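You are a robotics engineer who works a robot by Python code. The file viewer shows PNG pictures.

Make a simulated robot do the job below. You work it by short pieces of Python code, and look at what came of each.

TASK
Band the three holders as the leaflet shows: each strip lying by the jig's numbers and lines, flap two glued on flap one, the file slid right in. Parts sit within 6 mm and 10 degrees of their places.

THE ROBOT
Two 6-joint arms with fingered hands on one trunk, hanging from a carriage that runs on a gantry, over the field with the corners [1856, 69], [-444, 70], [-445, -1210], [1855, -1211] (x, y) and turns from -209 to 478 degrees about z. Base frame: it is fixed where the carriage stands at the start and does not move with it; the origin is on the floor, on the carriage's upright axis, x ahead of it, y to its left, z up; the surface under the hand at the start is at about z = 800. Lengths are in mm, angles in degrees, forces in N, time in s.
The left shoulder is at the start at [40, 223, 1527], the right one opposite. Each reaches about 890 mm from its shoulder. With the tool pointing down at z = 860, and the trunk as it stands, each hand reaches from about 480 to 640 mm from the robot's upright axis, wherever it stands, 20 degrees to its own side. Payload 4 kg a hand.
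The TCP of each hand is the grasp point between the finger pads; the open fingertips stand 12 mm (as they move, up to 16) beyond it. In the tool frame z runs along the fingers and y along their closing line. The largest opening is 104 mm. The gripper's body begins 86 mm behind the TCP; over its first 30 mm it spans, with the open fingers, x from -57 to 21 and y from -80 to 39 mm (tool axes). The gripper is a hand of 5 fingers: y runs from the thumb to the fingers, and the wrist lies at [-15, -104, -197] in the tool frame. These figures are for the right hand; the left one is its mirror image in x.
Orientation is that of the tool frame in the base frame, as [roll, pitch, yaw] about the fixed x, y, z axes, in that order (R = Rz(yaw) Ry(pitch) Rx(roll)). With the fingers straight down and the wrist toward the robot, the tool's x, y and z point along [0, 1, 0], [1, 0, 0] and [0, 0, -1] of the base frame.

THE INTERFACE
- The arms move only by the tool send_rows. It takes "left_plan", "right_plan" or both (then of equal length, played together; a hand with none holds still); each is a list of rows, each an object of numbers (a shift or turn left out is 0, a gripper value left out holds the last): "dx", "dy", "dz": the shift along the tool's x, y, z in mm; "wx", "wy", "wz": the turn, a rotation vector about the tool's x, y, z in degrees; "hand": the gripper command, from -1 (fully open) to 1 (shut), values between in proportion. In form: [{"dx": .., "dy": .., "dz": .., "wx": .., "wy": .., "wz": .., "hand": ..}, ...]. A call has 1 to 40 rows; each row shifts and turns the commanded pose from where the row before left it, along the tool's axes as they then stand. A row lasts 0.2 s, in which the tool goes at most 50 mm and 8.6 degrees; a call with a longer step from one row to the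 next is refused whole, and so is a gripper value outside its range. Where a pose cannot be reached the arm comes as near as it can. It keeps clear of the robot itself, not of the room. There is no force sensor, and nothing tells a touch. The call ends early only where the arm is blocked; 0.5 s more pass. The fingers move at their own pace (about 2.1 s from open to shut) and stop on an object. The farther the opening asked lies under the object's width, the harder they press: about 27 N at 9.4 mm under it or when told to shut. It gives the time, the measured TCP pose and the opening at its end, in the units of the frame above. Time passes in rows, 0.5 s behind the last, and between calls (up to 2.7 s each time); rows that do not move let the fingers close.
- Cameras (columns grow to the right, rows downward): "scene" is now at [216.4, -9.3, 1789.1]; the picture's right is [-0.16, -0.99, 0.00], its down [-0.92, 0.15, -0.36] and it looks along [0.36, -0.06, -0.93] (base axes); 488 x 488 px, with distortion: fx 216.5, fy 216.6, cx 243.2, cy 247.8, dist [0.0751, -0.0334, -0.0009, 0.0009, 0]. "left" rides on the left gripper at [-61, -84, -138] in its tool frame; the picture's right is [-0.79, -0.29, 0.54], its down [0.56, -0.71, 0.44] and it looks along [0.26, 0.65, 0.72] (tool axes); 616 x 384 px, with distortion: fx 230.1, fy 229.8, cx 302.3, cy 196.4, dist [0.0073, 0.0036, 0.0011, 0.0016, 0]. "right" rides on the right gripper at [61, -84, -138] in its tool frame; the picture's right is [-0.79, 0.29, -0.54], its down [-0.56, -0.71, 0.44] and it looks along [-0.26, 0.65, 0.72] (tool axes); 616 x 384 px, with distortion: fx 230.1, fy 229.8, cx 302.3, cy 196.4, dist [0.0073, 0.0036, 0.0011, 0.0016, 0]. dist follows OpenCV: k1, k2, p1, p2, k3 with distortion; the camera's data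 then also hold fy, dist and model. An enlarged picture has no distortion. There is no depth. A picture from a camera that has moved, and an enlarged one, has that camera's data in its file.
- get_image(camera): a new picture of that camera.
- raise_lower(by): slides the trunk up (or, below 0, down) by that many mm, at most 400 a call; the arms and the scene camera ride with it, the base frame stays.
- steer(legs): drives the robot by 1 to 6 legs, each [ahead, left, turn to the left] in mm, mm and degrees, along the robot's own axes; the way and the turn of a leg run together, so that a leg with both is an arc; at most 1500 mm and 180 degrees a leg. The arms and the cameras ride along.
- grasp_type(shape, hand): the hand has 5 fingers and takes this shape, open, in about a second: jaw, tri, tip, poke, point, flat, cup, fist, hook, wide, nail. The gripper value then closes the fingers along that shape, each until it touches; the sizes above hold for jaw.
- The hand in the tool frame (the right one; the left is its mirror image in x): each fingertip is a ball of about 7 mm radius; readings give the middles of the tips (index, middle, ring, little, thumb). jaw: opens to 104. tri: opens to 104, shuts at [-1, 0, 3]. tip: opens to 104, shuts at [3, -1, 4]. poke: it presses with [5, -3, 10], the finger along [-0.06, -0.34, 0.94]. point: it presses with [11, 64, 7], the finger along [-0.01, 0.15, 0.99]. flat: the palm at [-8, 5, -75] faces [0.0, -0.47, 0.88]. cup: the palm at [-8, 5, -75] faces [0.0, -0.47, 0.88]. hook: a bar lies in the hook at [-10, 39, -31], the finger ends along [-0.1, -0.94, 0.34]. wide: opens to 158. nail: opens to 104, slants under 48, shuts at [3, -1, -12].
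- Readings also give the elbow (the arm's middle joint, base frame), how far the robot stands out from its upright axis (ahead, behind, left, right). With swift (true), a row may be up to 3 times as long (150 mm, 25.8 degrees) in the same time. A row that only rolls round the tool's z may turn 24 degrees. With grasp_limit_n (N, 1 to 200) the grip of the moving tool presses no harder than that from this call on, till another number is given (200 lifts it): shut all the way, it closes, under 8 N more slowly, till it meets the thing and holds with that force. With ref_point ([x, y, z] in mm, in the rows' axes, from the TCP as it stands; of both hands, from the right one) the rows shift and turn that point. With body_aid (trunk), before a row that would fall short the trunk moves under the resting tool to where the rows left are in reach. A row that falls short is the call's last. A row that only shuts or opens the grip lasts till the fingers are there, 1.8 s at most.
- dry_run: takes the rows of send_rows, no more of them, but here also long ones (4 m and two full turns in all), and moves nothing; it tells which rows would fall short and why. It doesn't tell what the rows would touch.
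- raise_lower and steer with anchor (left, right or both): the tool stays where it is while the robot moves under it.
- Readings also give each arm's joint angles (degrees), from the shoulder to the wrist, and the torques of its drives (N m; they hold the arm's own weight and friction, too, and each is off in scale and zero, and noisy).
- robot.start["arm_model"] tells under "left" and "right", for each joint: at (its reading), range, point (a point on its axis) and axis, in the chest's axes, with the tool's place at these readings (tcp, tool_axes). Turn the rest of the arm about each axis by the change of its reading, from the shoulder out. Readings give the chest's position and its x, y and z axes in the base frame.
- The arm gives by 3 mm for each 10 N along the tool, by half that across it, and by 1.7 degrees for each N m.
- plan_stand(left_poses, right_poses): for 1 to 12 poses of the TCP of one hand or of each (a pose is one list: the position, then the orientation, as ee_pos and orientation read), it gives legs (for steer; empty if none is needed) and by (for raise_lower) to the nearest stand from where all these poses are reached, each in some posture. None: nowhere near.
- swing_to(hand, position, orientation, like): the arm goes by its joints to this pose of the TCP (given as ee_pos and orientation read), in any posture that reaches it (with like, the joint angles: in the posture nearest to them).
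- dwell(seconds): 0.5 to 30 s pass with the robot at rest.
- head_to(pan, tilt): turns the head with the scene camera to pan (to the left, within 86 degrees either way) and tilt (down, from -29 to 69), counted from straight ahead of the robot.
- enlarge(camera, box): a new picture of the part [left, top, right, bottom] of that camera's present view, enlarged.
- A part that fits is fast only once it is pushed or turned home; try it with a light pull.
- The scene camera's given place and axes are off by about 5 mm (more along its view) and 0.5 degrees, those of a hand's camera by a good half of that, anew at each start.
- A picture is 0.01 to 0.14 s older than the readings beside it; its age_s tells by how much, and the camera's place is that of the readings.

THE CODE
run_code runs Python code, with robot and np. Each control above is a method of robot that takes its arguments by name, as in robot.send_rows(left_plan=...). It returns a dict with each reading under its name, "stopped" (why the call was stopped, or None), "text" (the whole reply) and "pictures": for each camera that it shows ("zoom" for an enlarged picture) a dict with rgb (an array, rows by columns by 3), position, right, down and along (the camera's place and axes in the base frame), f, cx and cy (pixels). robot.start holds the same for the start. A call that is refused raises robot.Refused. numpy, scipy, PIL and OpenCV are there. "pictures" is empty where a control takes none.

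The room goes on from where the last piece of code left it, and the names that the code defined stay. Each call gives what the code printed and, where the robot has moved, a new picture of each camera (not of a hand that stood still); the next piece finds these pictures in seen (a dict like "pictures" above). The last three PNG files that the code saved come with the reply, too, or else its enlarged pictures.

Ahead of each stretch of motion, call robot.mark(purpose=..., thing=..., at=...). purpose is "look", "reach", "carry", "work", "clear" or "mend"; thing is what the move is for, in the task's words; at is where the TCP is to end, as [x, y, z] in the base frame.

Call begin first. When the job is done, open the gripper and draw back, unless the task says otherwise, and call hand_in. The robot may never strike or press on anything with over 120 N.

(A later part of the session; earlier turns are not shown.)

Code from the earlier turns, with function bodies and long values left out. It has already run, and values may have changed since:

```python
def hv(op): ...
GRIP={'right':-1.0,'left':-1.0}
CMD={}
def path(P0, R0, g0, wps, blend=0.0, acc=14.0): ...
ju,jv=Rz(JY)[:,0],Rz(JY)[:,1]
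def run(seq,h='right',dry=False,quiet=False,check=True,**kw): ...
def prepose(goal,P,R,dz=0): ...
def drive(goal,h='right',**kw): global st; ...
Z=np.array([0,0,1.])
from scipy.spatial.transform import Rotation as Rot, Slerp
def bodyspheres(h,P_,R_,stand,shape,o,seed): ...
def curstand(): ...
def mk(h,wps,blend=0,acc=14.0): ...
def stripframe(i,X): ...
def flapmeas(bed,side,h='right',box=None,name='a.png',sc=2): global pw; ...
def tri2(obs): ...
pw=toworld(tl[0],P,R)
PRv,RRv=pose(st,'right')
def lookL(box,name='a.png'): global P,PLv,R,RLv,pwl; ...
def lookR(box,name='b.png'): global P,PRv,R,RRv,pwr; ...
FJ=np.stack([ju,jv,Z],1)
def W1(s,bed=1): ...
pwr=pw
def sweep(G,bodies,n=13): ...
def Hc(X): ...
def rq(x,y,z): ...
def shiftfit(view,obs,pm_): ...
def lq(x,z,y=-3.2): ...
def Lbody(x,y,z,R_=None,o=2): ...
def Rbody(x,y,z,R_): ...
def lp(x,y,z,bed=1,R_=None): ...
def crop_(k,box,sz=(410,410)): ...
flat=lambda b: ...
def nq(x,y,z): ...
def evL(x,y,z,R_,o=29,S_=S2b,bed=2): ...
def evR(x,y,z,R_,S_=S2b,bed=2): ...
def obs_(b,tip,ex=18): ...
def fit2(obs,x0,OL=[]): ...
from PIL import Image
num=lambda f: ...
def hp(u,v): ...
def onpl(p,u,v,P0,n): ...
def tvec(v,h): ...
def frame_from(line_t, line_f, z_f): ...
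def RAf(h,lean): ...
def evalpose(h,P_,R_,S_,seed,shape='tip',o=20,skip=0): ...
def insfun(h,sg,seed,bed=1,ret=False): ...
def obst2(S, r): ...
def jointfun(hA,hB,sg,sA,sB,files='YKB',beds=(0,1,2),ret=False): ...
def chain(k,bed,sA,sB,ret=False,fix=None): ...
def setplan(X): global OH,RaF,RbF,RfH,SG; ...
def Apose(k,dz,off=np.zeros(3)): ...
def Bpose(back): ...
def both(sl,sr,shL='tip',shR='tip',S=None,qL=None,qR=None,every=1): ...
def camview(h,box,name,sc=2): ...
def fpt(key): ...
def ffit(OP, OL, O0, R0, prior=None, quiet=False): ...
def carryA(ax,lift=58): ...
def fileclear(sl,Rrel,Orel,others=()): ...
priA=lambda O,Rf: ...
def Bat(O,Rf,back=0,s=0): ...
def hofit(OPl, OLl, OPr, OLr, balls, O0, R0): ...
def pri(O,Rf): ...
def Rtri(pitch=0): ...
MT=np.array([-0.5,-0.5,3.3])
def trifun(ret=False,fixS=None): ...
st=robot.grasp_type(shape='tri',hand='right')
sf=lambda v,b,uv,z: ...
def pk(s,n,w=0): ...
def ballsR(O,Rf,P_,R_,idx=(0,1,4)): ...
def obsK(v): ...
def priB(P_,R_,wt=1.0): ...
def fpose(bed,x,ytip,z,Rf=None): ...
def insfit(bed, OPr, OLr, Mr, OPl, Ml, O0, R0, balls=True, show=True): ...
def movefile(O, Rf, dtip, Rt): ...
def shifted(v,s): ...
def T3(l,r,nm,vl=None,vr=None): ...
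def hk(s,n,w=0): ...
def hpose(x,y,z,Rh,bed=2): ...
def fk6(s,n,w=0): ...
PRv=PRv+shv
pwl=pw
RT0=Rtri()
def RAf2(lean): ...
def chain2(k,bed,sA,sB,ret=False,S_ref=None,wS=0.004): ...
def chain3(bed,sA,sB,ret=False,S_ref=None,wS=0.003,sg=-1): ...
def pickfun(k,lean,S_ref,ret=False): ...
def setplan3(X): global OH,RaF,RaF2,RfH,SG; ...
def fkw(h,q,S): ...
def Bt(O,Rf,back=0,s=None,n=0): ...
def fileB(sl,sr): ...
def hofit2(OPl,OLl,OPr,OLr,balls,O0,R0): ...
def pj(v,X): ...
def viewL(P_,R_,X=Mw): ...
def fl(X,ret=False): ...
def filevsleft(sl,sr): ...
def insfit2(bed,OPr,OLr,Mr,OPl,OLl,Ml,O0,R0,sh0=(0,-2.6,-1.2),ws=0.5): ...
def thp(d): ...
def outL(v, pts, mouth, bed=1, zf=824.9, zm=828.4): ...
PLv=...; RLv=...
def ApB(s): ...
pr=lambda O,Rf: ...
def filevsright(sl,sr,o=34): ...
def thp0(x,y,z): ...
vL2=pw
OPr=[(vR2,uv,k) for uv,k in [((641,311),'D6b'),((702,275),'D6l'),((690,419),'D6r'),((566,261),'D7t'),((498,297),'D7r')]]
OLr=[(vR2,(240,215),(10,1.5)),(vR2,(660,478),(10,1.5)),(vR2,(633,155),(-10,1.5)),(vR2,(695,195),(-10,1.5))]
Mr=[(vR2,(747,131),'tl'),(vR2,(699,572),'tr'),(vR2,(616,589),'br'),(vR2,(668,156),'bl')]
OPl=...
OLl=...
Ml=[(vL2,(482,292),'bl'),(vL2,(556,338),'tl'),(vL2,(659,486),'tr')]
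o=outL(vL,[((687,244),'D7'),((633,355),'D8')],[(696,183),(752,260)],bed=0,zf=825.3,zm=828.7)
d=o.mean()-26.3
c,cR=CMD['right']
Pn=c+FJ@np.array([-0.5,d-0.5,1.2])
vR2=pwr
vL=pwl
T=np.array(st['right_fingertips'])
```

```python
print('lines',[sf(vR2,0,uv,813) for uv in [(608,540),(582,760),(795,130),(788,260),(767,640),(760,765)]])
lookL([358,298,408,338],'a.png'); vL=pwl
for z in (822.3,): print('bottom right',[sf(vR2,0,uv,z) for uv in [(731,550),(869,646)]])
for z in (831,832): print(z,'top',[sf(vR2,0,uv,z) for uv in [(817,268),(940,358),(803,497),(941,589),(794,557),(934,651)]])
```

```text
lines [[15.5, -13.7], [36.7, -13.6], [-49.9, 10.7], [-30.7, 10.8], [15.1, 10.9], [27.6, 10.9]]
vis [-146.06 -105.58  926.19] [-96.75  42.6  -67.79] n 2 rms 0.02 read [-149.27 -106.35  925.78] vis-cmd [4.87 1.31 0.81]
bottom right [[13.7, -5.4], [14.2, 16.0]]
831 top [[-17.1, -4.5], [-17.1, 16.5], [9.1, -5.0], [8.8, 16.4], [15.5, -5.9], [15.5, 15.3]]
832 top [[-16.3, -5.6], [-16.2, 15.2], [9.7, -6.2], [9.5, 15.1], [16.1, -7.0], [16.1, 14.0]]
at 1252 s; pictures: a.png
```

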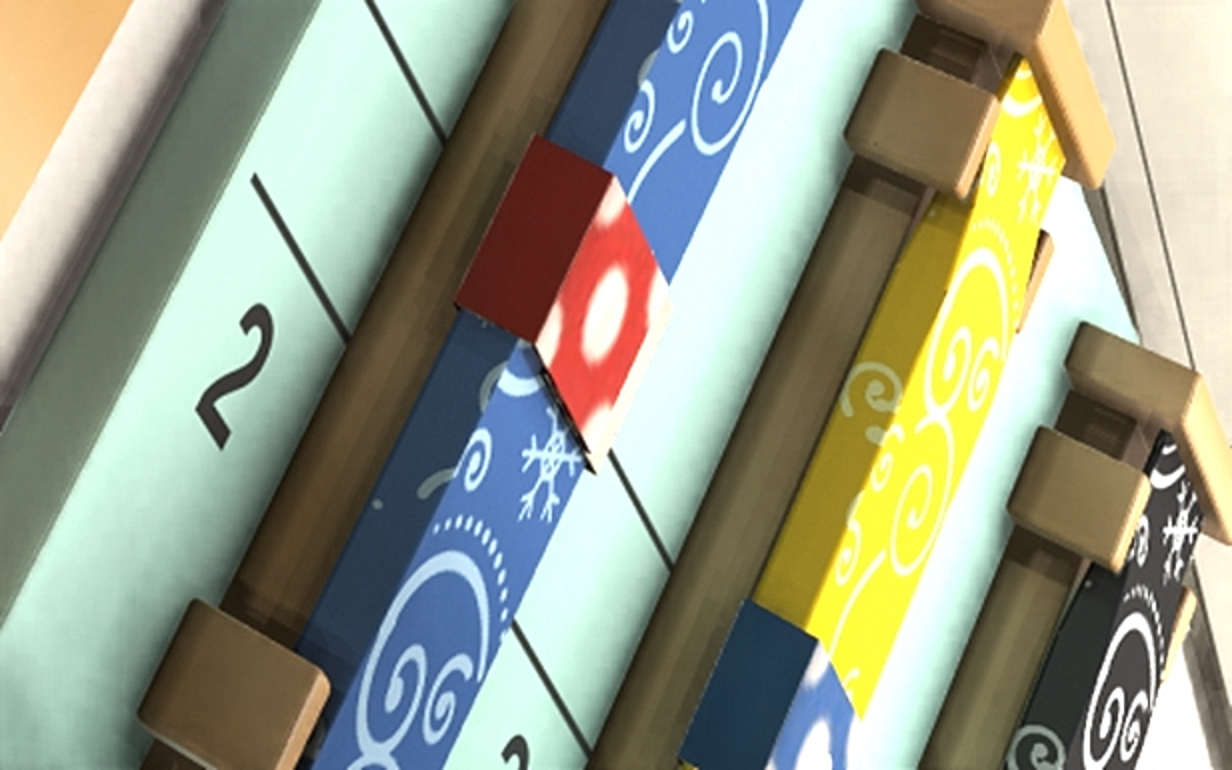

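```python
print('lines',[sf(vL,0,uv,813) for uv in [(255,177),(348,340),(372,3),(443,143),(516,625),(590,750),(612,455),(670,568)]])
print('red bottom',[sf(vL,0,uv,822.3) for uv in [(454,304),(535,132)]],'top',[sf(vL,0,uv,831.5) for uv in [(534,344),(614,174),(595,474),(672,305)]])
def TT(a,b,bed=0):
    X,r=tri2([(vR2,a[0]/2,a[1]/2),(vL,b[0]/2,b[1]/2)]); return stripframe(bed,X).round(1).tolist(),r
print(TT((817,268),(534,344)),TT((940,358),(614,174)),TT((794,557),(595,474)),TT((934,651),(672,305)))
print(sf(vR2,0,(795,128),813),sf(vL,0,(372,3),813))
```

```text
lines [[-51.5, -13.3], [-14.8, -13.5], [-45.6, 11.6], [-15.0, 11.2], [58.6, -13.1], [94.5, -12.9], [63.8, 11.7], [94.6, 11.5]]
red bottom [[-16.1, -5.0], [-16.4, 16.4]] top [[-15.3, -4.7], [-15.1, 16.3], [13.8, -5.7], [14.0, 15.5]]
([-16.5, -5.2, 831.9], [0.17, 0.17]) ([-16.5, 15.7, 831.9], [0.23, 0.23]) ([15.3, -5.4, 830.8], [0.17, 0.17]) ([15.3, 15.8, 830.8], [0.19, 0.19])
[-50.3, 10.7] [-45.6, 11.6]
at 1252 s; pictures: none, as the robot has not moved
```

```python
lookL([358,335,388,359],'a.png'); vL=pwl
p=robot.get_image(camera='scene')['pictures']['scene']; Image.fromarray(np.array(p['rgb'])).resize((976,976),Image.BICUBIC).save('b.png')
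P,R=PLv,RLv; flapmeas(1,-1,h='left',box=[405,285,469,350],name='c.png',sc=2)
```

```text
vis [-146.09 -105.58  926.2 ] [-96.75  42.6  -67.79] n 2 rms 0.02 read [-149.27 -106.35  925.78] vis-cmd [4.84 1.31 0.82]
at 1252 s; pictures: a.png, b.png, c.png
```

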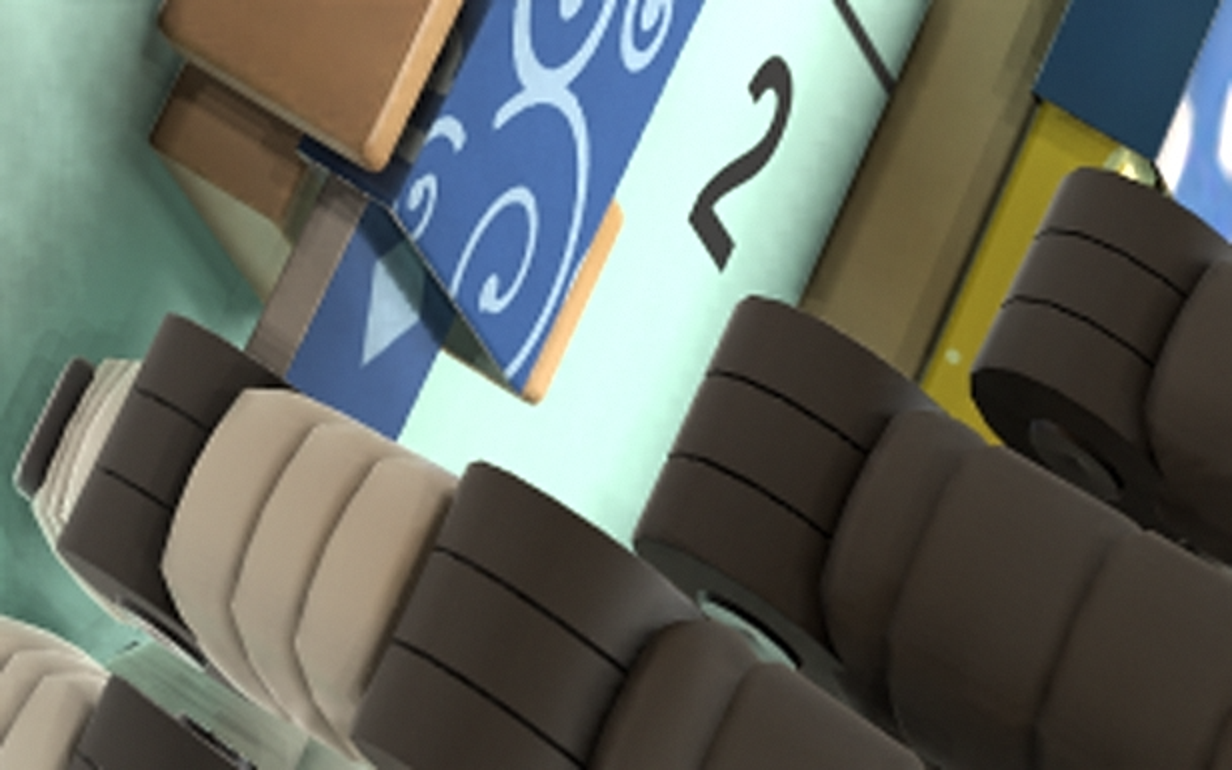

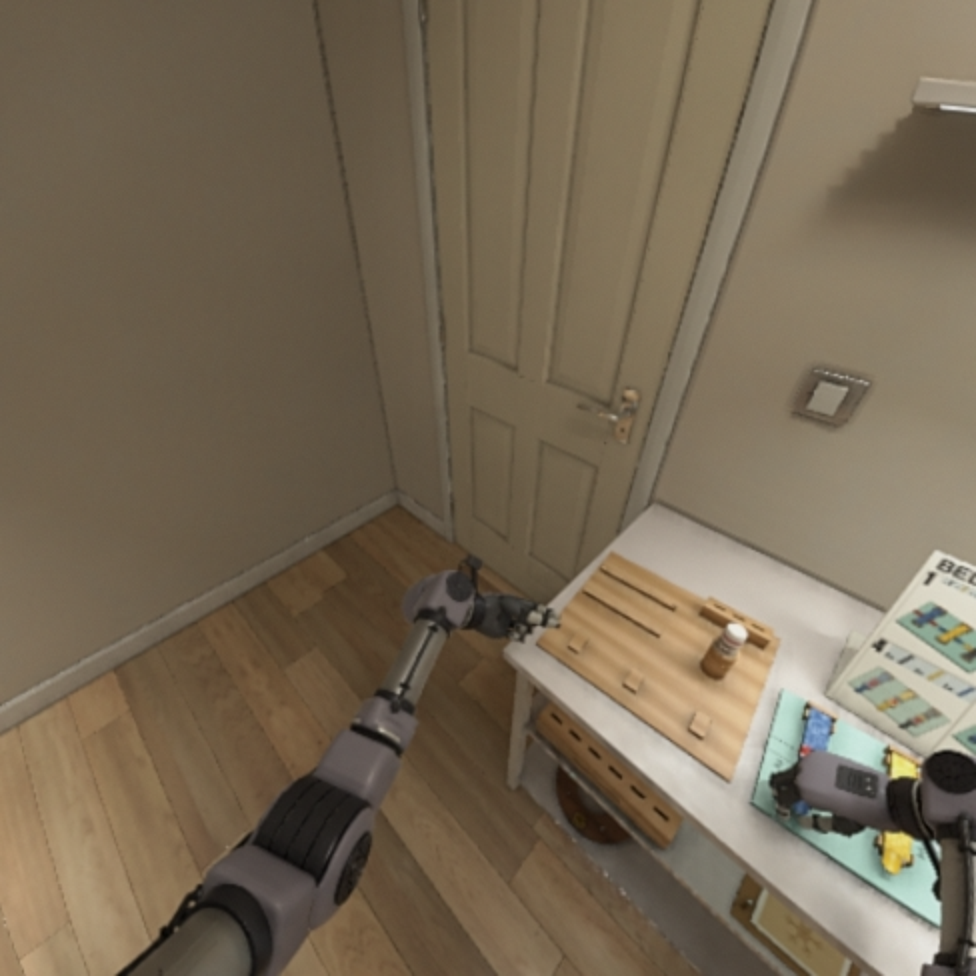

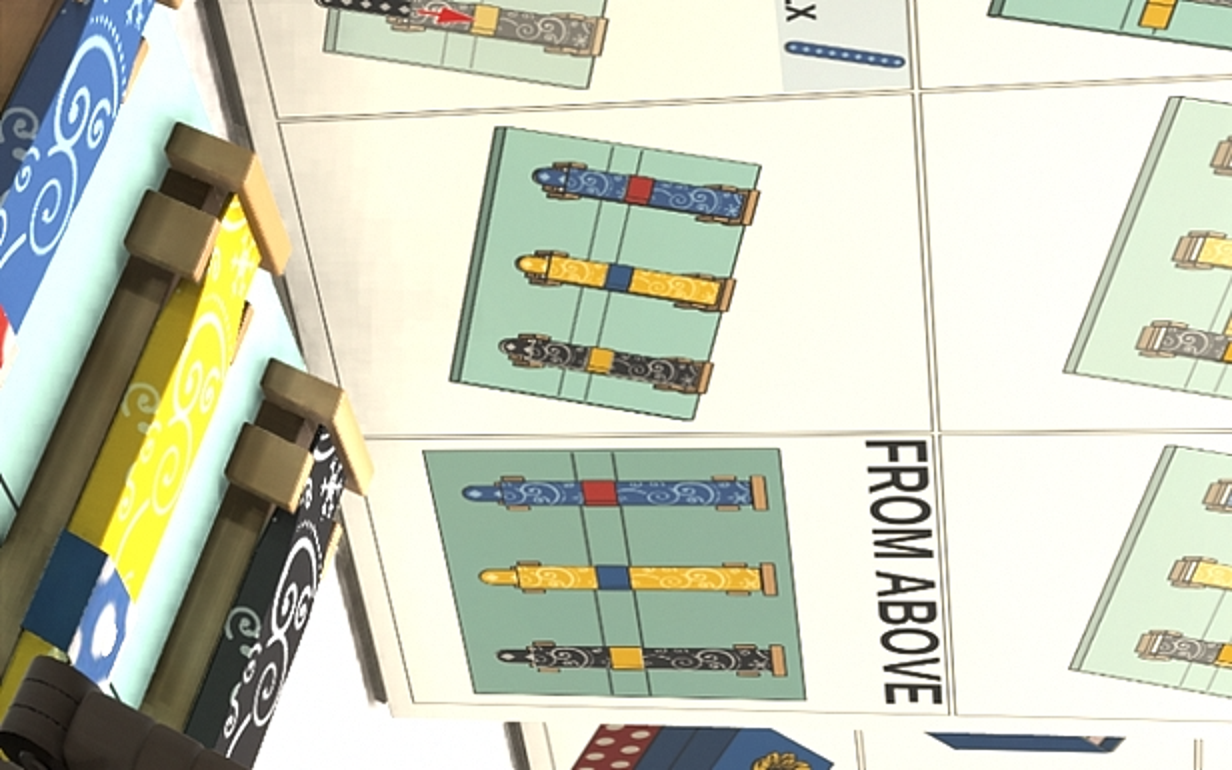

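```python
print(outL(vL,[((376,260),'D8l'),((419,315),'D8r'),((362,366),'D8b')],[(385,205),(520,395)],bed=0,zf=825.5,zm=828.7))
print(st['right_joint angles'])
```

```text
[26.4 26.1 26.6]
[37.2, 18.1, 0.0, 59.3, 53.7, -90.8, -79.8]
at 1252 s; pictures: none, as the robot has not moved
```

```python
c,cR=CMD['right']; offv=np.array([0.9,0.8,-2.0])
RbS=Rot.from_rotvec(FJ@np.radians([0,1.2,0])).as_matrix()@FJ@RT0
def bandpose(x,y,z): return W1([x,y,z],0)-RbS@MT-offv
G0=curstand().copy(); G0[:2]+=112*jv[:2]
Pq,Rq=prepose(G0,bandpose(-0.6,4.2,856),RbS)
sr=mk('right',[dict(p=c+FJ@np.array([0,-7,1.5]),g=hv(12),v=7,b=4),dict(p=c+FJ@np.array([1,-10,18]),g=hv(24),v=12,b=8),dict(p=Pq,R=Rq,g=hv(44),v=12)],acc=7)
A,B=both([],sr,'tip','tri',every=2); print(sweep(G0,[A,B]))
for z in (856,825): print(bodyspheres('right',bandpose(-0.6,4.2,z),RbS,G0,'tri',44,B[2])[2:])
print(FJ.T@(Pq-c))
```

```text
0 cl 354.3 q 8 16 [ 43.  -1.  52.  53. -66.  60.] [ 36.  18.  63.  54. -92. -78.] ob 65.0 4.0
2 cl 349.9 q 8 14 [ 43.  -1.  52.  53. -66.  60.] [ 34.  19.  68.  55. -94. -75.] ob 65.0 22.0
4 cl 344.1 q 8 12 [ 43.  -1.  52.  53. -66.  60.] [ 33.  20.  72.  55. -96. -70.] ob 65.0 34.0
[[65 65 65 65 64 60 58 56 56 57 57 57 58]
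 [34 28 23 20 19 18 18 18 18 18 18 18 18]]
(array([ 32.82,  19.96,   0.  ,  72.92,  54.78, -95.57, -70.07]), np.float64(12.433404700483365))
(array([ 32.79,  18.9 ,   0.  ,  67.58,  53.5 , -92.12, -74.21]), np.float64(15.875504172270794))
[  8.2  -13.52  33.25]
at 1252 s; pictures: none, as the robot has not moved
```

```python
robot.mark(purpose='clear',thing='blue file',at=Pq.round().tolist())
run(sr,'right')
robot.mark(purpose='mend',thing='red strip',at=bandpose(-0.6,4.2,856).round().tolist())
drive(G0)
lookR([215,190,375,310],'b.png'); vR2=pwr
lookL([340,300,420,384],'a.png'); vL=pwl
T=np.array(st['right_fingertips']); print([stripframe(0,PRv+RRv@T[i]).round(1) for i in (0,1,4)])
```

```text
stopped: None | t 1253.6 | pos [260.7, -72.1, 859.9] ori [178.9, -0.2, -84.7] open 39.3 tri
   q [33.1, 20.0, 0.0, 72.1, 54.7, -95.2, -70.4] chest [194.2, -724.8, 1287.3] tips [[8.4, 27.9, 3.8], [-9.4, 28.5, 4.2], [-25.7, -7.7, -55.3], [-42.3, -9.2, -60.8], [0.3, -28.1, 2.7]]
   rows 5 meas-cmd [-2.32  0.52 -1.41] rot [-0.19 -0.12 -0.13]
base [ 179.6 -612.7  113.9] None
vis [249.04  39.4  859.47] [178.65  -0.09 -84.62] n 3 rms 0.04 read [245.88  41.41 859.02] vis-cmd [ 3.64 -0.6  -1.33]
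vis [-164.14    4.73  927.86] [-96.75  42.61 -67.74] n 1 rms 0.00 read [-164.89    4.64  926.23] vis-cmd [1.26 1.13 1.86]
[array([-31.5,  -3.6, 855.9]), array([-31.4,  14.9, 856. ]), array([ 27.6,   4. , 855.6])]
at 1255 s; pictures: scene, right, left, b.png, a.png
```

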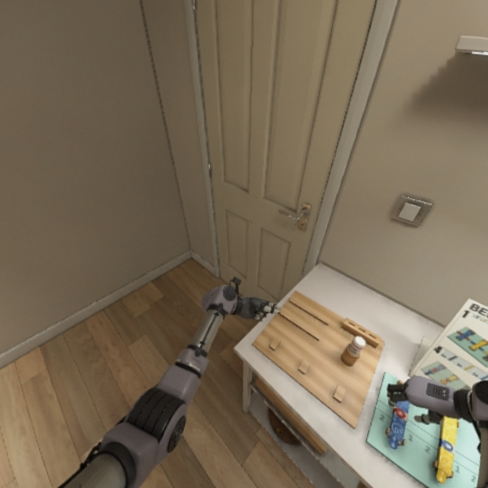

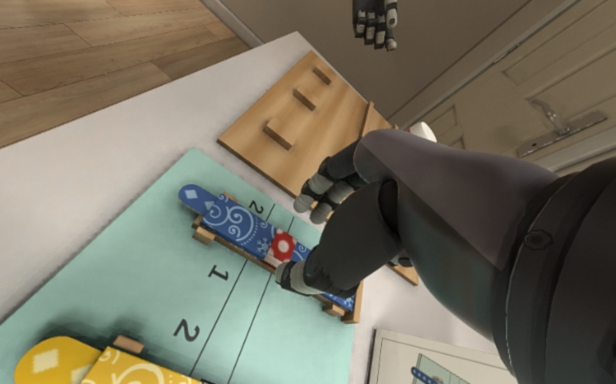

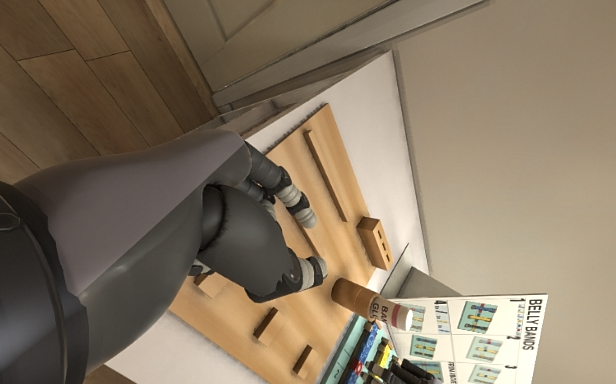

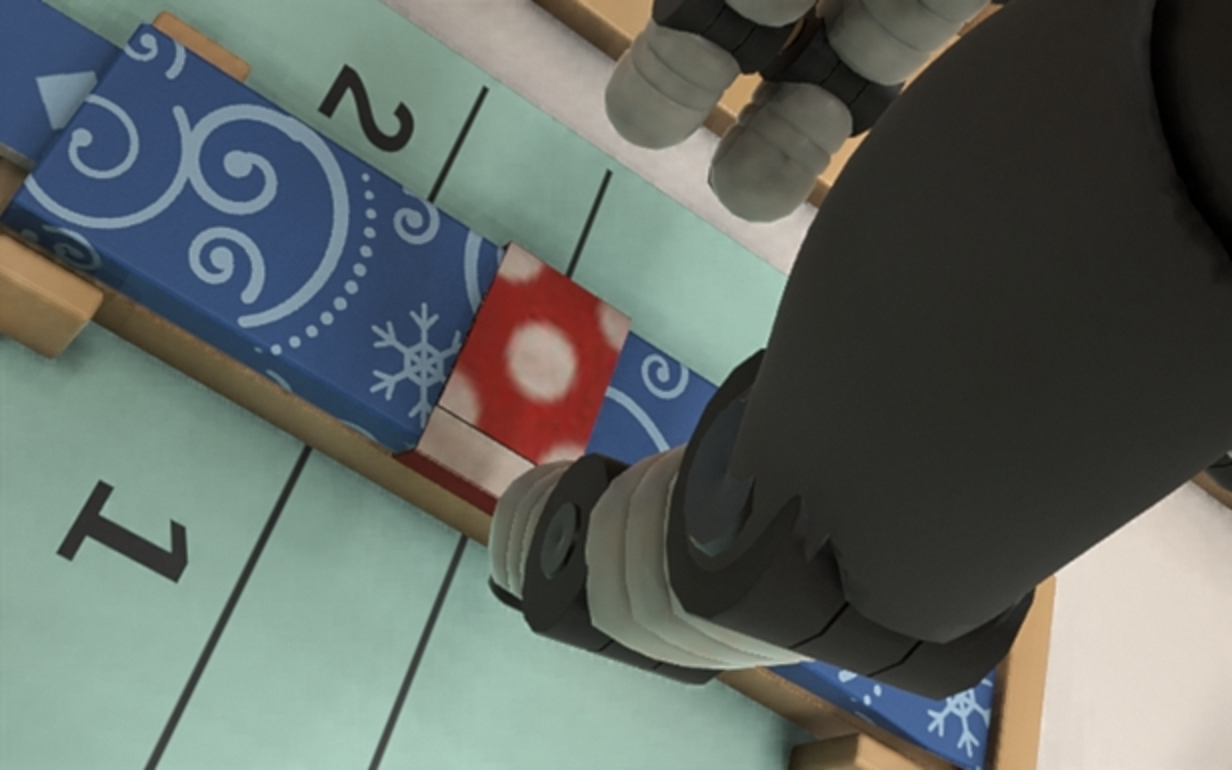

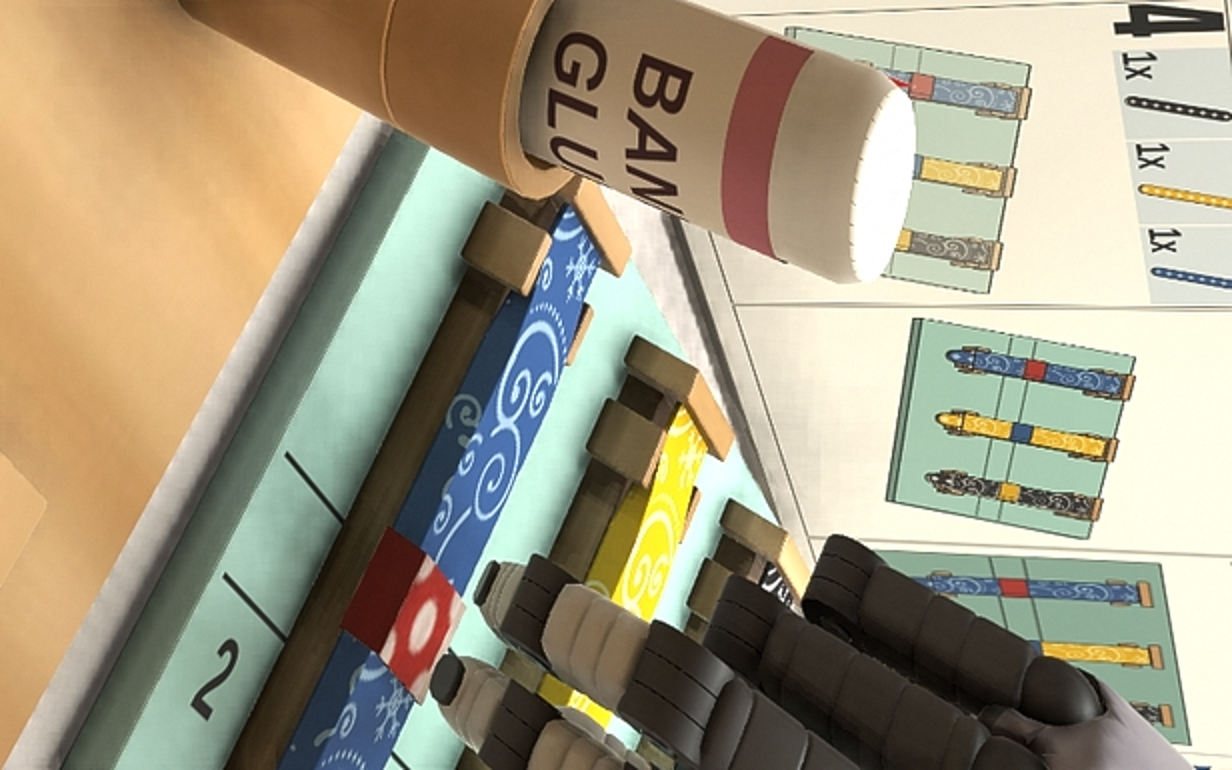

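```python
print([sf(vR2,0,uv,z) for uv,z in [((511,241),831.9),((631,319),831.9),((416,449),830.8),((392,456),822.3)]],[sf(vR2,0,uv,813) for uv in [(486,89),(610,172),(305,450),(463,540)]])
c,cR=CMD['right']; Pn=c+FJ@np.array([1.2,-0.6,-30.6])
robot.mark(purpose='mend',thing='red strip',at=Pn.round().tolist())
run(mk('right',[dict(p=c+FJ@np.array([1.2,-0.6,-15]),g=hv(42),v=10),dict(p=Pn,g=hv(40),v=7)],acc=5),'right')
lookR([250,190,378,290],'b.png'); vR2=pwr
lookL([335,335,395,384],'a.png'); vL=pwl
T=np.array(st['right_fingertips']); print([stripframe(0,PRv+RRv@T[i]).round(1) for i in (0,1,4)])
```

```text
[[-17.0, -5.1], [-16.9, 15.8], [15.3, -5.2], [13.8, -5.1]] [[-50.9, -13.3], [-51.0, 11.6], [14.9, -13.5], [14.8, 11.6]]
stopped: None | t 1256.5 | pos [246.8, 40.0, 827.3] ori [178.7, 0.0, -84.6] open 40.2 tri
   q [32.8, 19.1, 0.0, 67.1, 53.8, -91.8, -74.6] chest [181.5, -611.0, 1288.6] tips [[7.6, 26.7, 4.0], [-10.8, 27.2, 3.5], [-26.5, -7.2, -56.2], [-42.6, -9.7, -62.2], [0.4, -28.9, 3.0]]
   rows 5 meas-cmd [ 0.15  0.48 -2.9 ] rot [0. 0. 0.]
vis [250.65  38.66 827.92] [178.73  -0.03 -84.62] n 3 rms 0.04 read [247.55  38.61 827.48] vis-cmd [ 4.   -0.85 -2.28]
vis [-163.91    5.57  927.81] [-96.74  42.58 -67.74] n 1 rms 0.00 read [-164.65    4.67  925.93] vis-cmd [1.49 1.97 1.81]
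[array([-27.8,  -3.5, 824.5]), array([-28.3,  14.9, 825. ]), array([ 27.8,   3.7, 824.3])]
at 1256 s; pictures: scene, right, b.png, a.png
```

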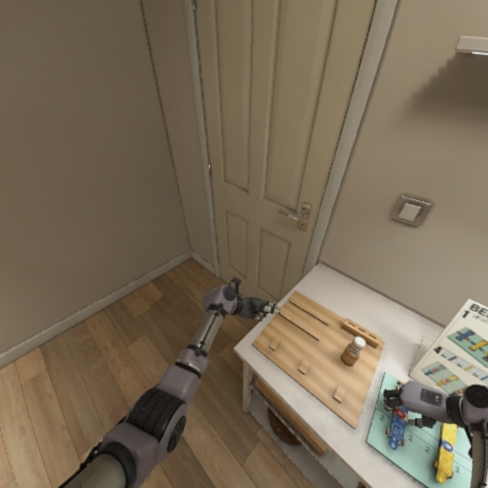

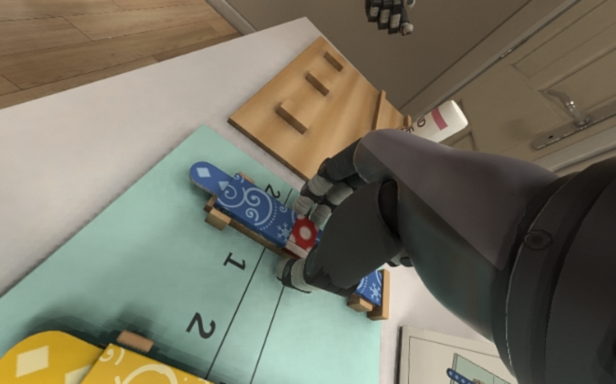

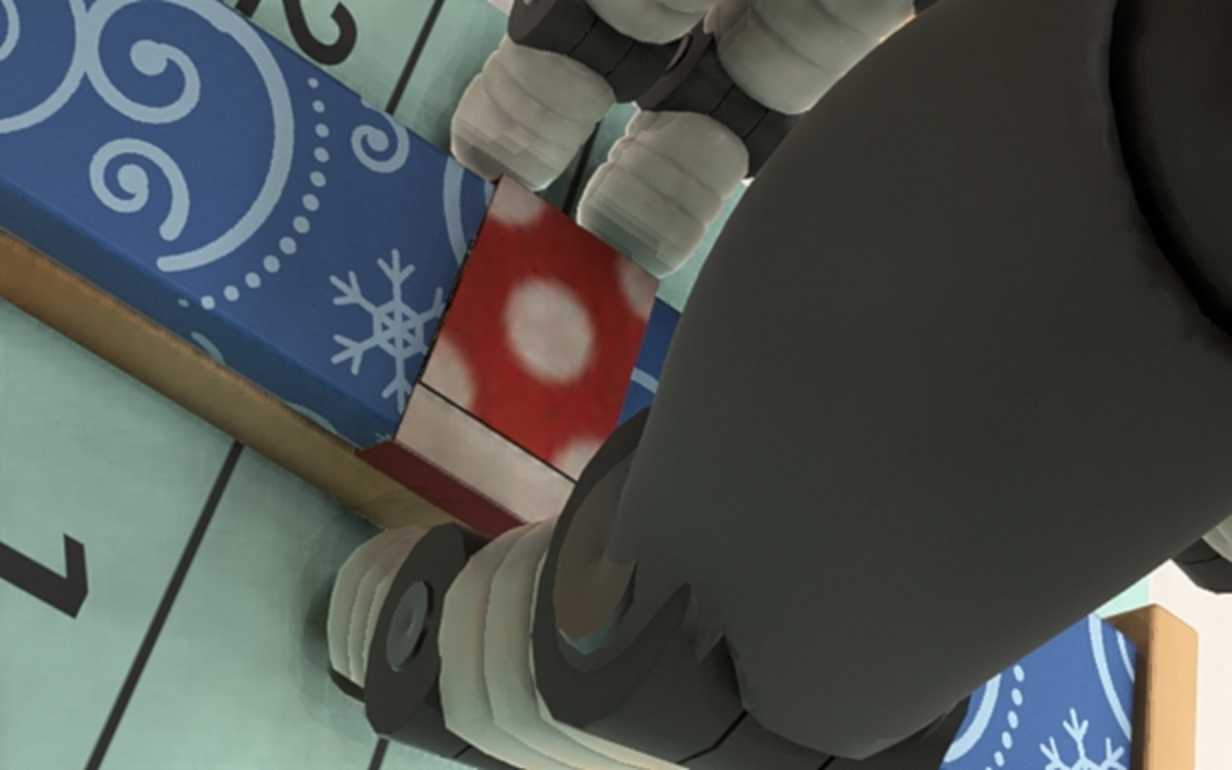

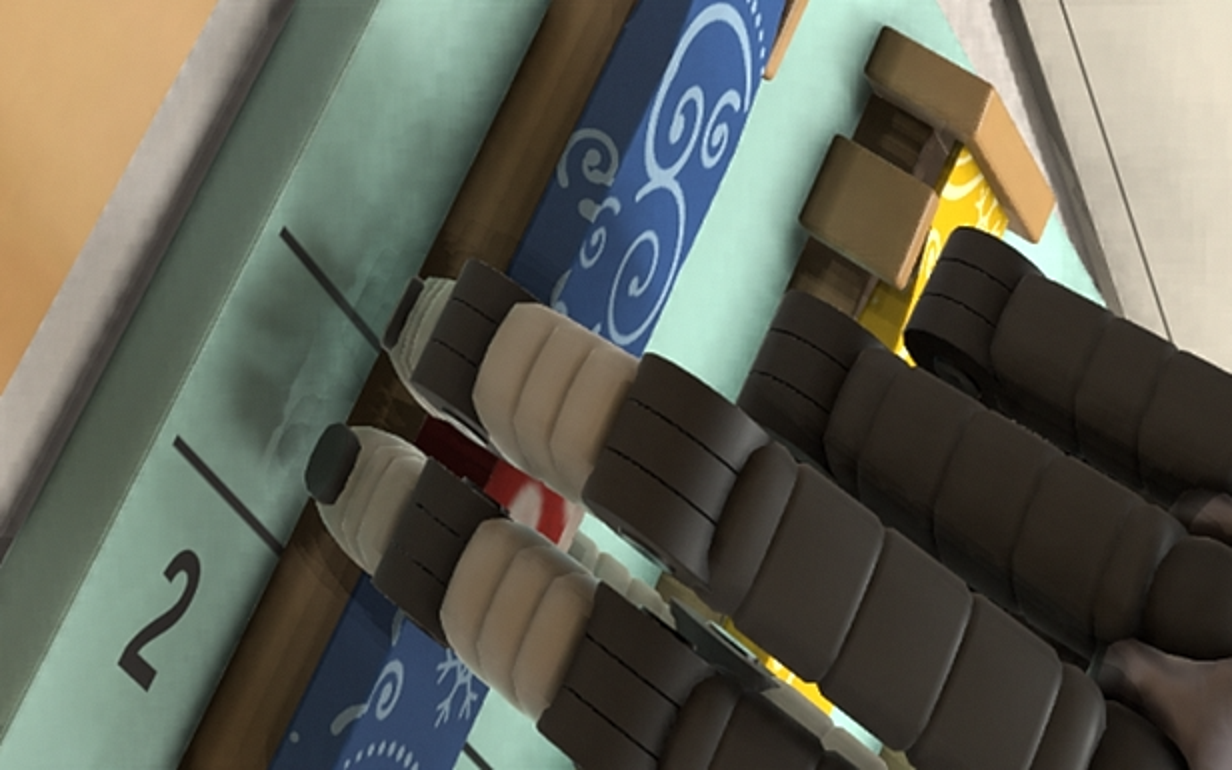

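```python
c,cR=CMD['right']; p1=c+FJ@np.array([-1.0,-0.3,0.7])
robot.mark(purpose='mend',thing='red strip',at=p1.round().tolist())
run([(p1,cR,hv(36)),(p1,cR,hv(32.5)),(p1,cR,hv(29)),(p1,cR,hv(25.5))],'right',grasp_limit_n=2.5)
lookR([250,190,378,290],'b.png'); vR2=pwr
T=np.array(st['right_fingertips']); print([stripframe(0,PRv+RRv@T[i]).round(1) for i in (0,1,4)])
```

```text
stopped: None | t 1258.3 | pos [246.2, 40.5, 829.8] ori [178.7, 0.0, -84.6] open 29.7 tri
   q [32.9, 19.1, 0.0, 67.0, 53.7, -91.9, -74.6] chest [181.5, -611.0, 1288.6] tips [[7.8, 22.4, 4.7], [-9.5, 22.5, 4.4], [-25.9, -6.8, -58.9], [-42.8, -8.3, -66.2], [-0.3, -22.7, 3.5]]
   rows 4 meas-cmd [ 0.52  1.38 -1.1 ] rot [0. 0. 0.]
vis [249.91  39.7  829.39] [178.72   0.02 -84.65] n 3 rms 0.04 read [246.57  40.52 828.81] vis-cmd [ 4.22  0.57 -1.51]
[array([-24.2,  -2.6, 825.2]), array([-24.3,  14.7, 825.5]), array([ 20.9,   5.5, 825.4])]
at 1258 s; pictures: scene, right, b.png
```

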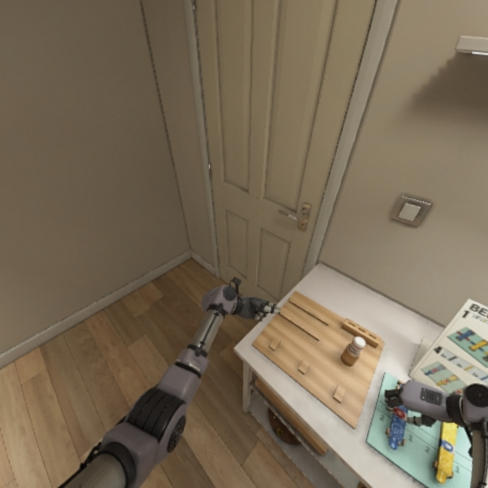

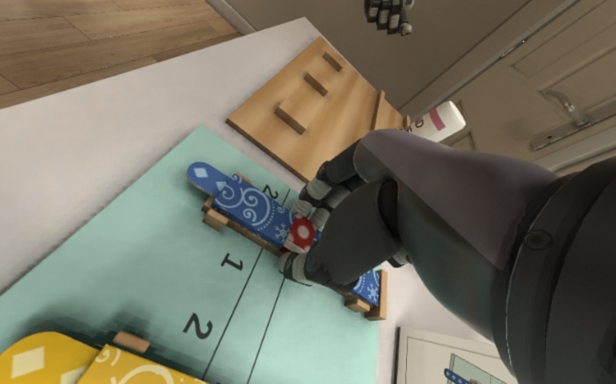

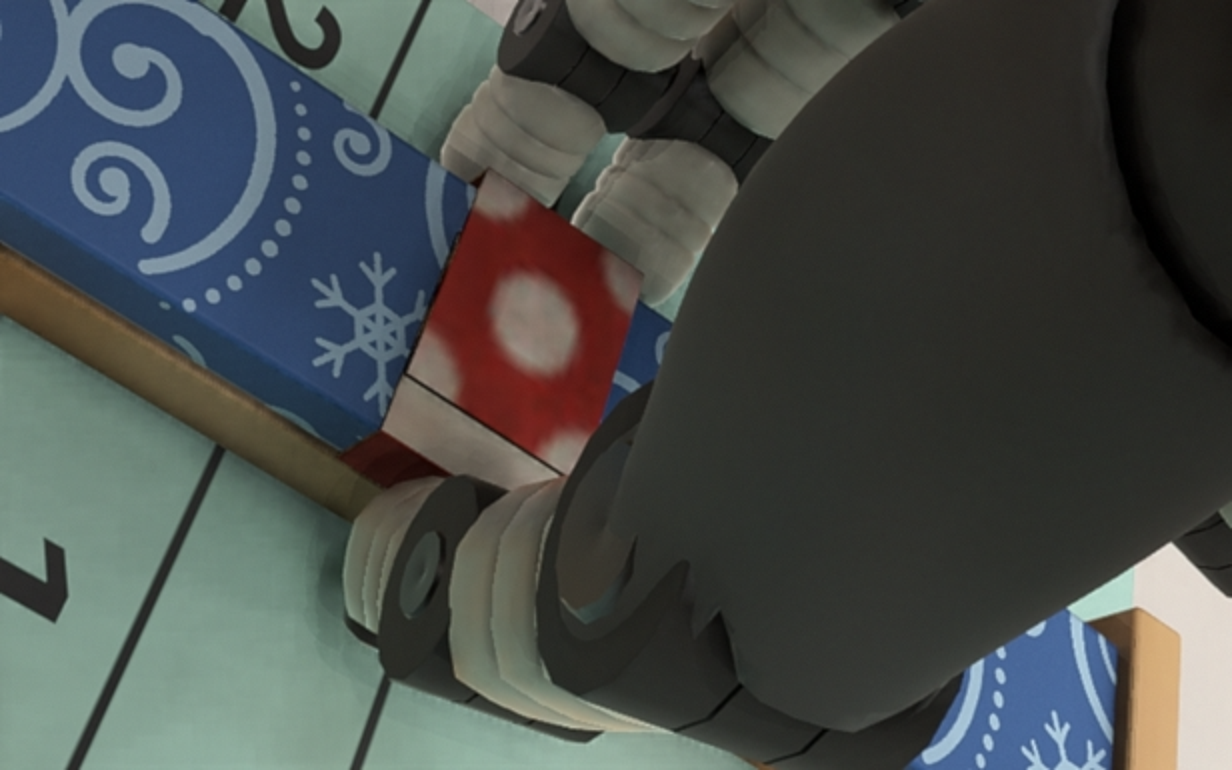

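```python
c,cR=CMD['right']; g=GRIP['right']; p1=c+FJ@np.array([0.2,-4.6,0.2])
robot.mark(purpose='mend',thing='red strip',at=p1.round().tolist())
run([(c+(p1-c)*t,cR,g) for t in (0.3,0.7,1.0)],'right')
lookR([185,150,395,330],'b.png'); vR2=pwr
P,R=PRv,RRv; flapmeas(1,-1,h='right',box=[250,190,378,290],name='c.png',sc=2); vR3=pw
T=np.array(st['right_fingertips']); print([stripframe(0,PRv+RRv@T[i]).round(1) for i in (0,1,4)])
```

```text
stopped: None | t 1259.2 | pos [248.1, 34.0, 830.4] ori [178.7, 0.0, -84.6] open 30.0 tri
   q [31.7, 19.2, 0.0, 69.2, 54.0, -92.2, -73.6] chest [181.5, -611.1, 1288.6] tips [[7.1, 21.8, 3.5], [-9.5, 22.5, 4.4], [-25.9, -6.8, -58.9], [-42.8, -8.3, -66.2], [-0.3, -22.7, 3.5]]
   rows 3 meas-cmd [ 1.78 -0.56 -0.7 ] rot [0. 0. 0.]
vis [250.14  34.87 830.1 ] [178.75  -0.01 -84.67] n 3 rms 0.03 read [247.98  35.1  829.77] vis-cmd [ 3.82  0.3  -1.  ]
[array([-23.8,  -6.7, 827.1]), array([-24.5,   9.9, 826.2]), array([ 20.7,   0.6, 826.1])]
at 1259 s; pictures: scene, right, b.png, c.png
```

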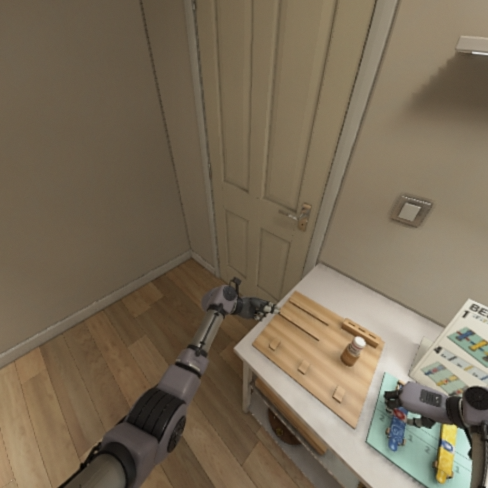

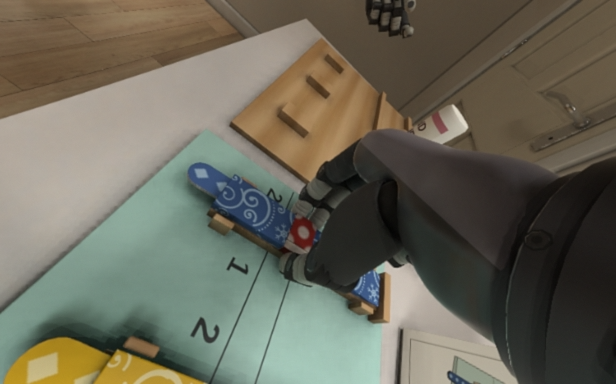

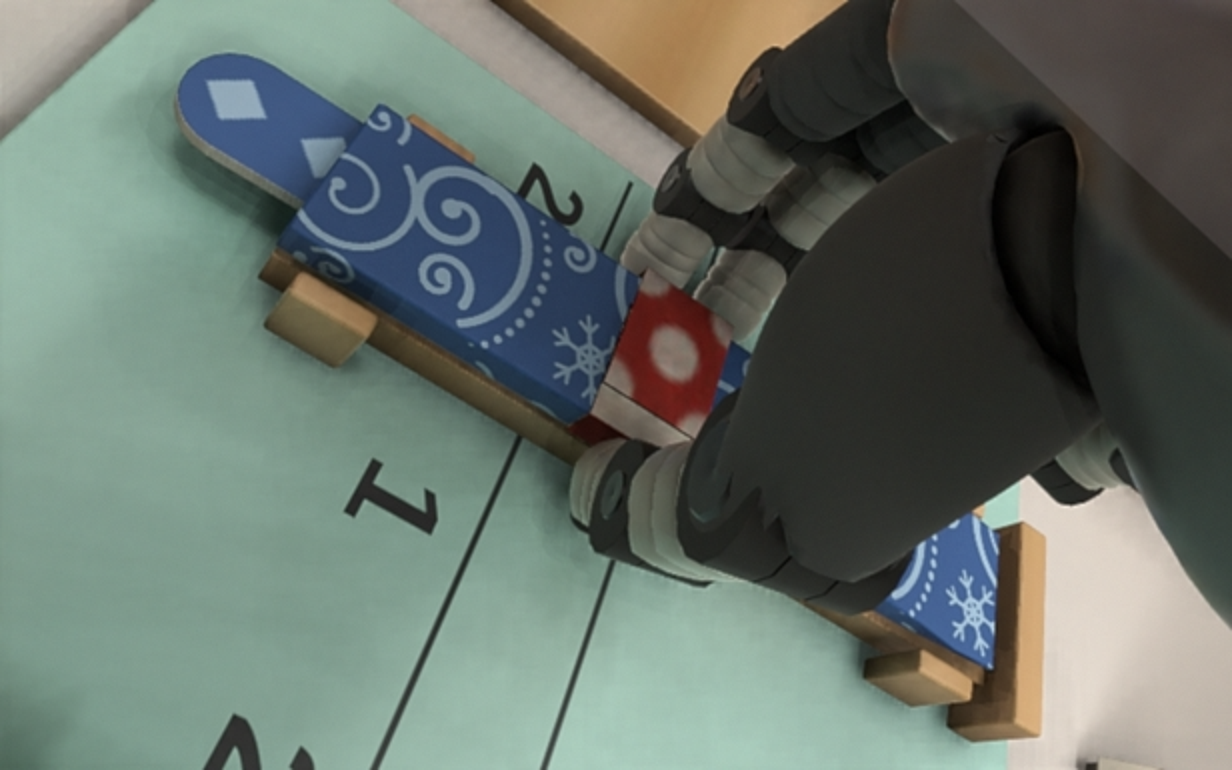

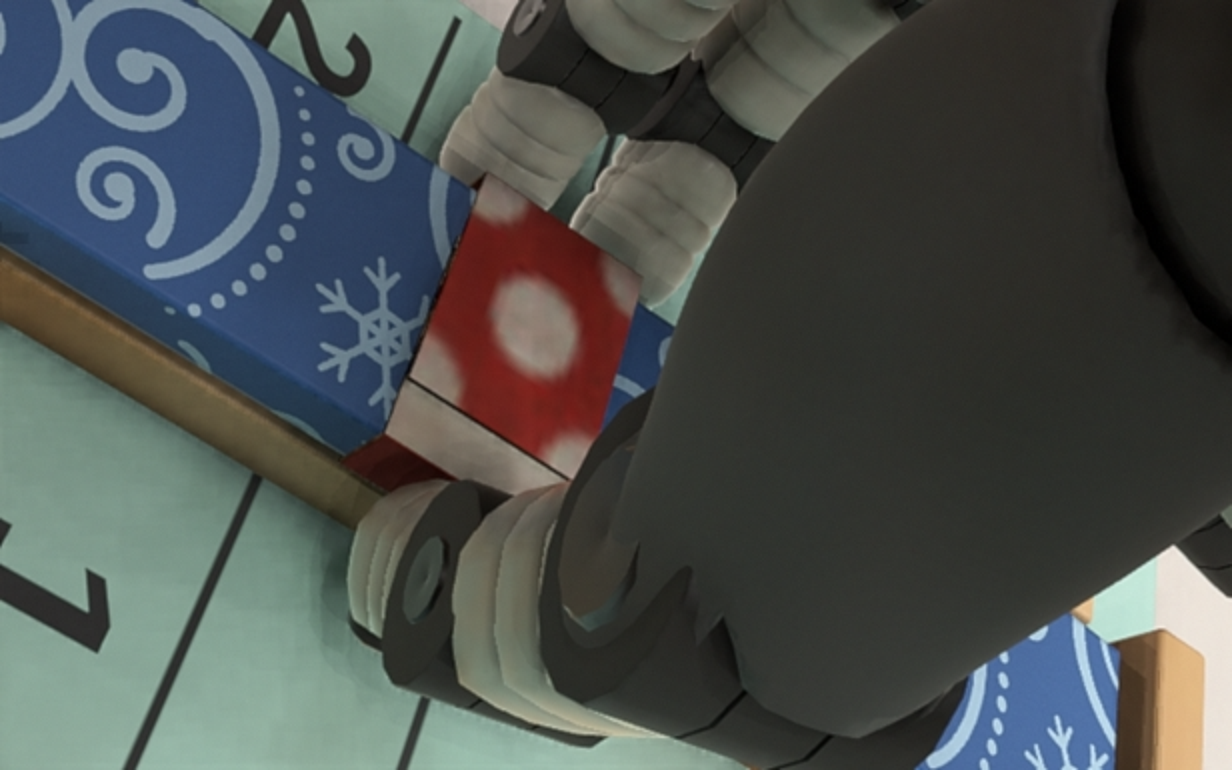

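```python
print('before',[sf(vR3,0,uv,z) for uv,z in [((486,175),832.8),((641,277),832.8),((385,434),831.7)]])
c,cR=CMD['right']; g=GRIP['right']; p1=c+FJ@np.array([0.2,1.3,-0.9])
robot.mark(purpose='mend',thing='red strip',at=p1.round().tolist())
run([(p1,cR,g)],'right')
lookR([250,190,378,290],'c.png'); vR3=pwr
T=np.array(st['right_fingertips']); print([stripframe(0,PRv+RRv@T[i]).round(1) for i in (0,1,4)])
```

```text
before [[-17.4, -10.0], [-17.8, 10.6], [13.7, -9.5]]
stopped: None | t 1260.0 | pos [246.2, 35.5, 828.8] ori [178.7, 0.0, -84.6] open 30.0 tri
   q [32.1, 19.1, 0.0, 68.5, 53.9, -92.1, -73.9] chest [181.6, -611.0, 1288.6] tips [[7.1, 21.8, 3.5], [-9.5, 22.5, 4.4], [-25.9, -6.8, -58.9], [-42.8, -8.3, -66.2], [0.3, -22.8, 2.5]]
   rows 1 meas-cmd [-0.2  -0.38 -1.4 ] rot [0. 0. 0.]
vis [249.86  35.76 829.41] [178.71  -0.03 -84.65] n 3 rms 0.03 read [246.83  36.43 829.01] vis-cmd [ 3.46 -0.12 -0.79]
[array([-24. ,  -5.8, 826.4]), array([-24.7,  10.8, 825.5]), array([ 20.6,   0.9, 826.4])]
at 1260 s; pictures: scene, c.png
```

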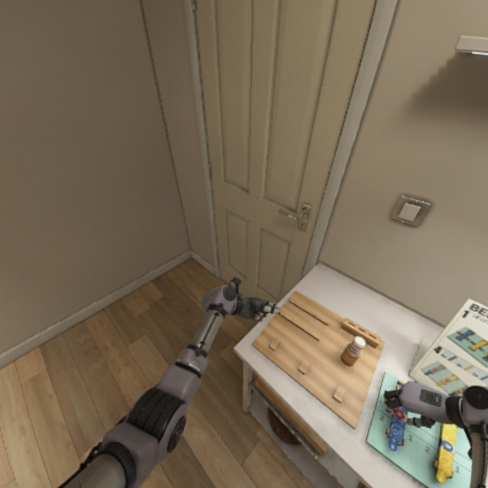

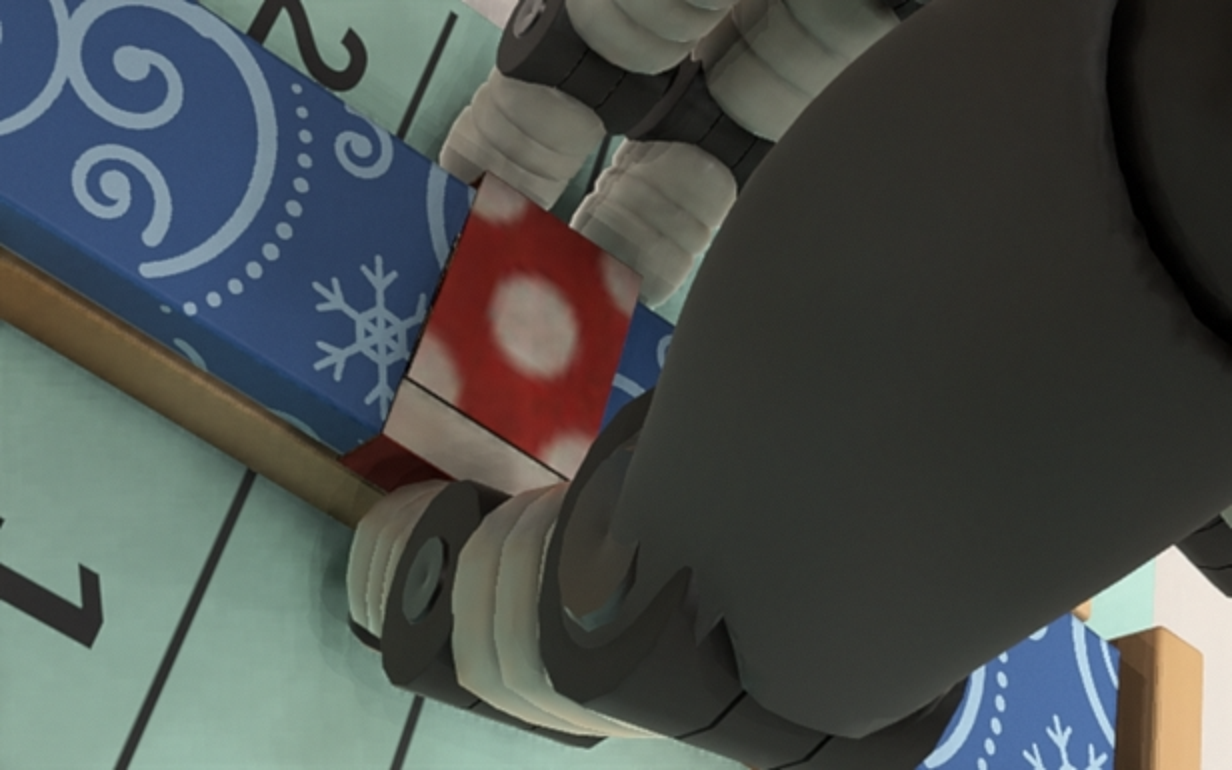

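```python
c,cR=CMD['right']
Pf=np.array([395.,15,955]); Rf_=Rot.from_euler('xyz',[-179,10,-80],degrees=True).as_matrix()
sr=[(c,cR,hv(33)),(c,cR,hv(40))]+path(c,cR,hv(40),[dict(p=c+Z*45,g=hv(46),v=14,b=20),dict(p=Pf,R=Rf_,g=hv(70),v=28,w=5)],acc=7)
A,B=both([],sr,'tip','tri',every=2)
robot.mark(purpose='clear',thing='red strip',at=Pf.round().tolist())
run(sr,'right')
lookR([0,80,400,384],'b.png'); vR2=pwr
lookL([335,325,405,384],'a.png'); vL=pwl
```

```text
0 cl 352.0 q 10 16 [ 42.  -1.  54.  52. -67.  61.] [ 32.  19.  69.  54. -92. -74.] ob 59.0 -8.0
2 cl 346.7 q 10 15 [ 42.  -1.  54.  52. -67.  61.] [ 32.  19.  70.  54. -93. -73.] ob 59.0 -6.0
4 cl 342.3 q 10 12 [ 42.  -1.  54.  52. -67.  61.] [ 32.  20.  75.  55. -96. -69.] ob 59.0 20.0
6 cl 357.0 q 10 10 [ 42.  -1.  54.  52. -67.  61.] [ 30.  24.  80.  59. -98. -67.] ob 59.0 43.0
8 cl 398.5 q 10 11 [ 42.  -1.  54.  52. -67.  61.] [ 26.  32.  88.  67. -97. -67.] ob 59.0 67.0
10 cl 442.3 q 10 15 [ 42.  -1.  54.  52. -67.  61.] [ 21.  43.  94.  76. -93. -67.] ob 59.0 94.0
12 cl 469.8 q 10 19 [ 42.  -1.  54.  52. -67.  61.] [ 17.  50.  96.  83. -89. -68.] ob 59.0 107.0
13 cl 475.0 q 10 20 [ 42.  -1.  54.  52. -67.  61.] [ 16.  52.  96.  84. -88. -69.] ob 59.0 110.0
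stopped: None | t 1264.1 | pos [394.4, 15.7, 955.5] ori [-179.1, 9.9, -79.9] open 69.3 tri
   q [16.9, 51.8, 0.0, 95.8, 84.3, -88.7, -69.0] chest [181.5, -611.0, 1288.6] tips [[9.3, 40.6, 3.9], [-10.5, 41.3, 4.3], [-26.1, -7.0, -55.1], [-42.4, -9.7, -61.8], [0.1, -41.7, 3.1]]
   rows 14 meas-cmd [-0.6  0.7  0.5] rot [-0.12  0.08  0.12]
vis [397.44  15.82 954.67] [-179.09    9.68  -80.05] n 4 rms 0.03 read [395.86  14.99 954.51] vis-cmd [ 2.44  0.82 -0.33]
vis [-164.03    5.51  927.8 ] [-96.75  42.58 -67.73] n 1 rms 0.00 read [-164.76    4.58  925.92] vis-cmd [1.37 1.91 1.8 ]
at 1264 s; pictures: scene, right, b.png, a.png
```

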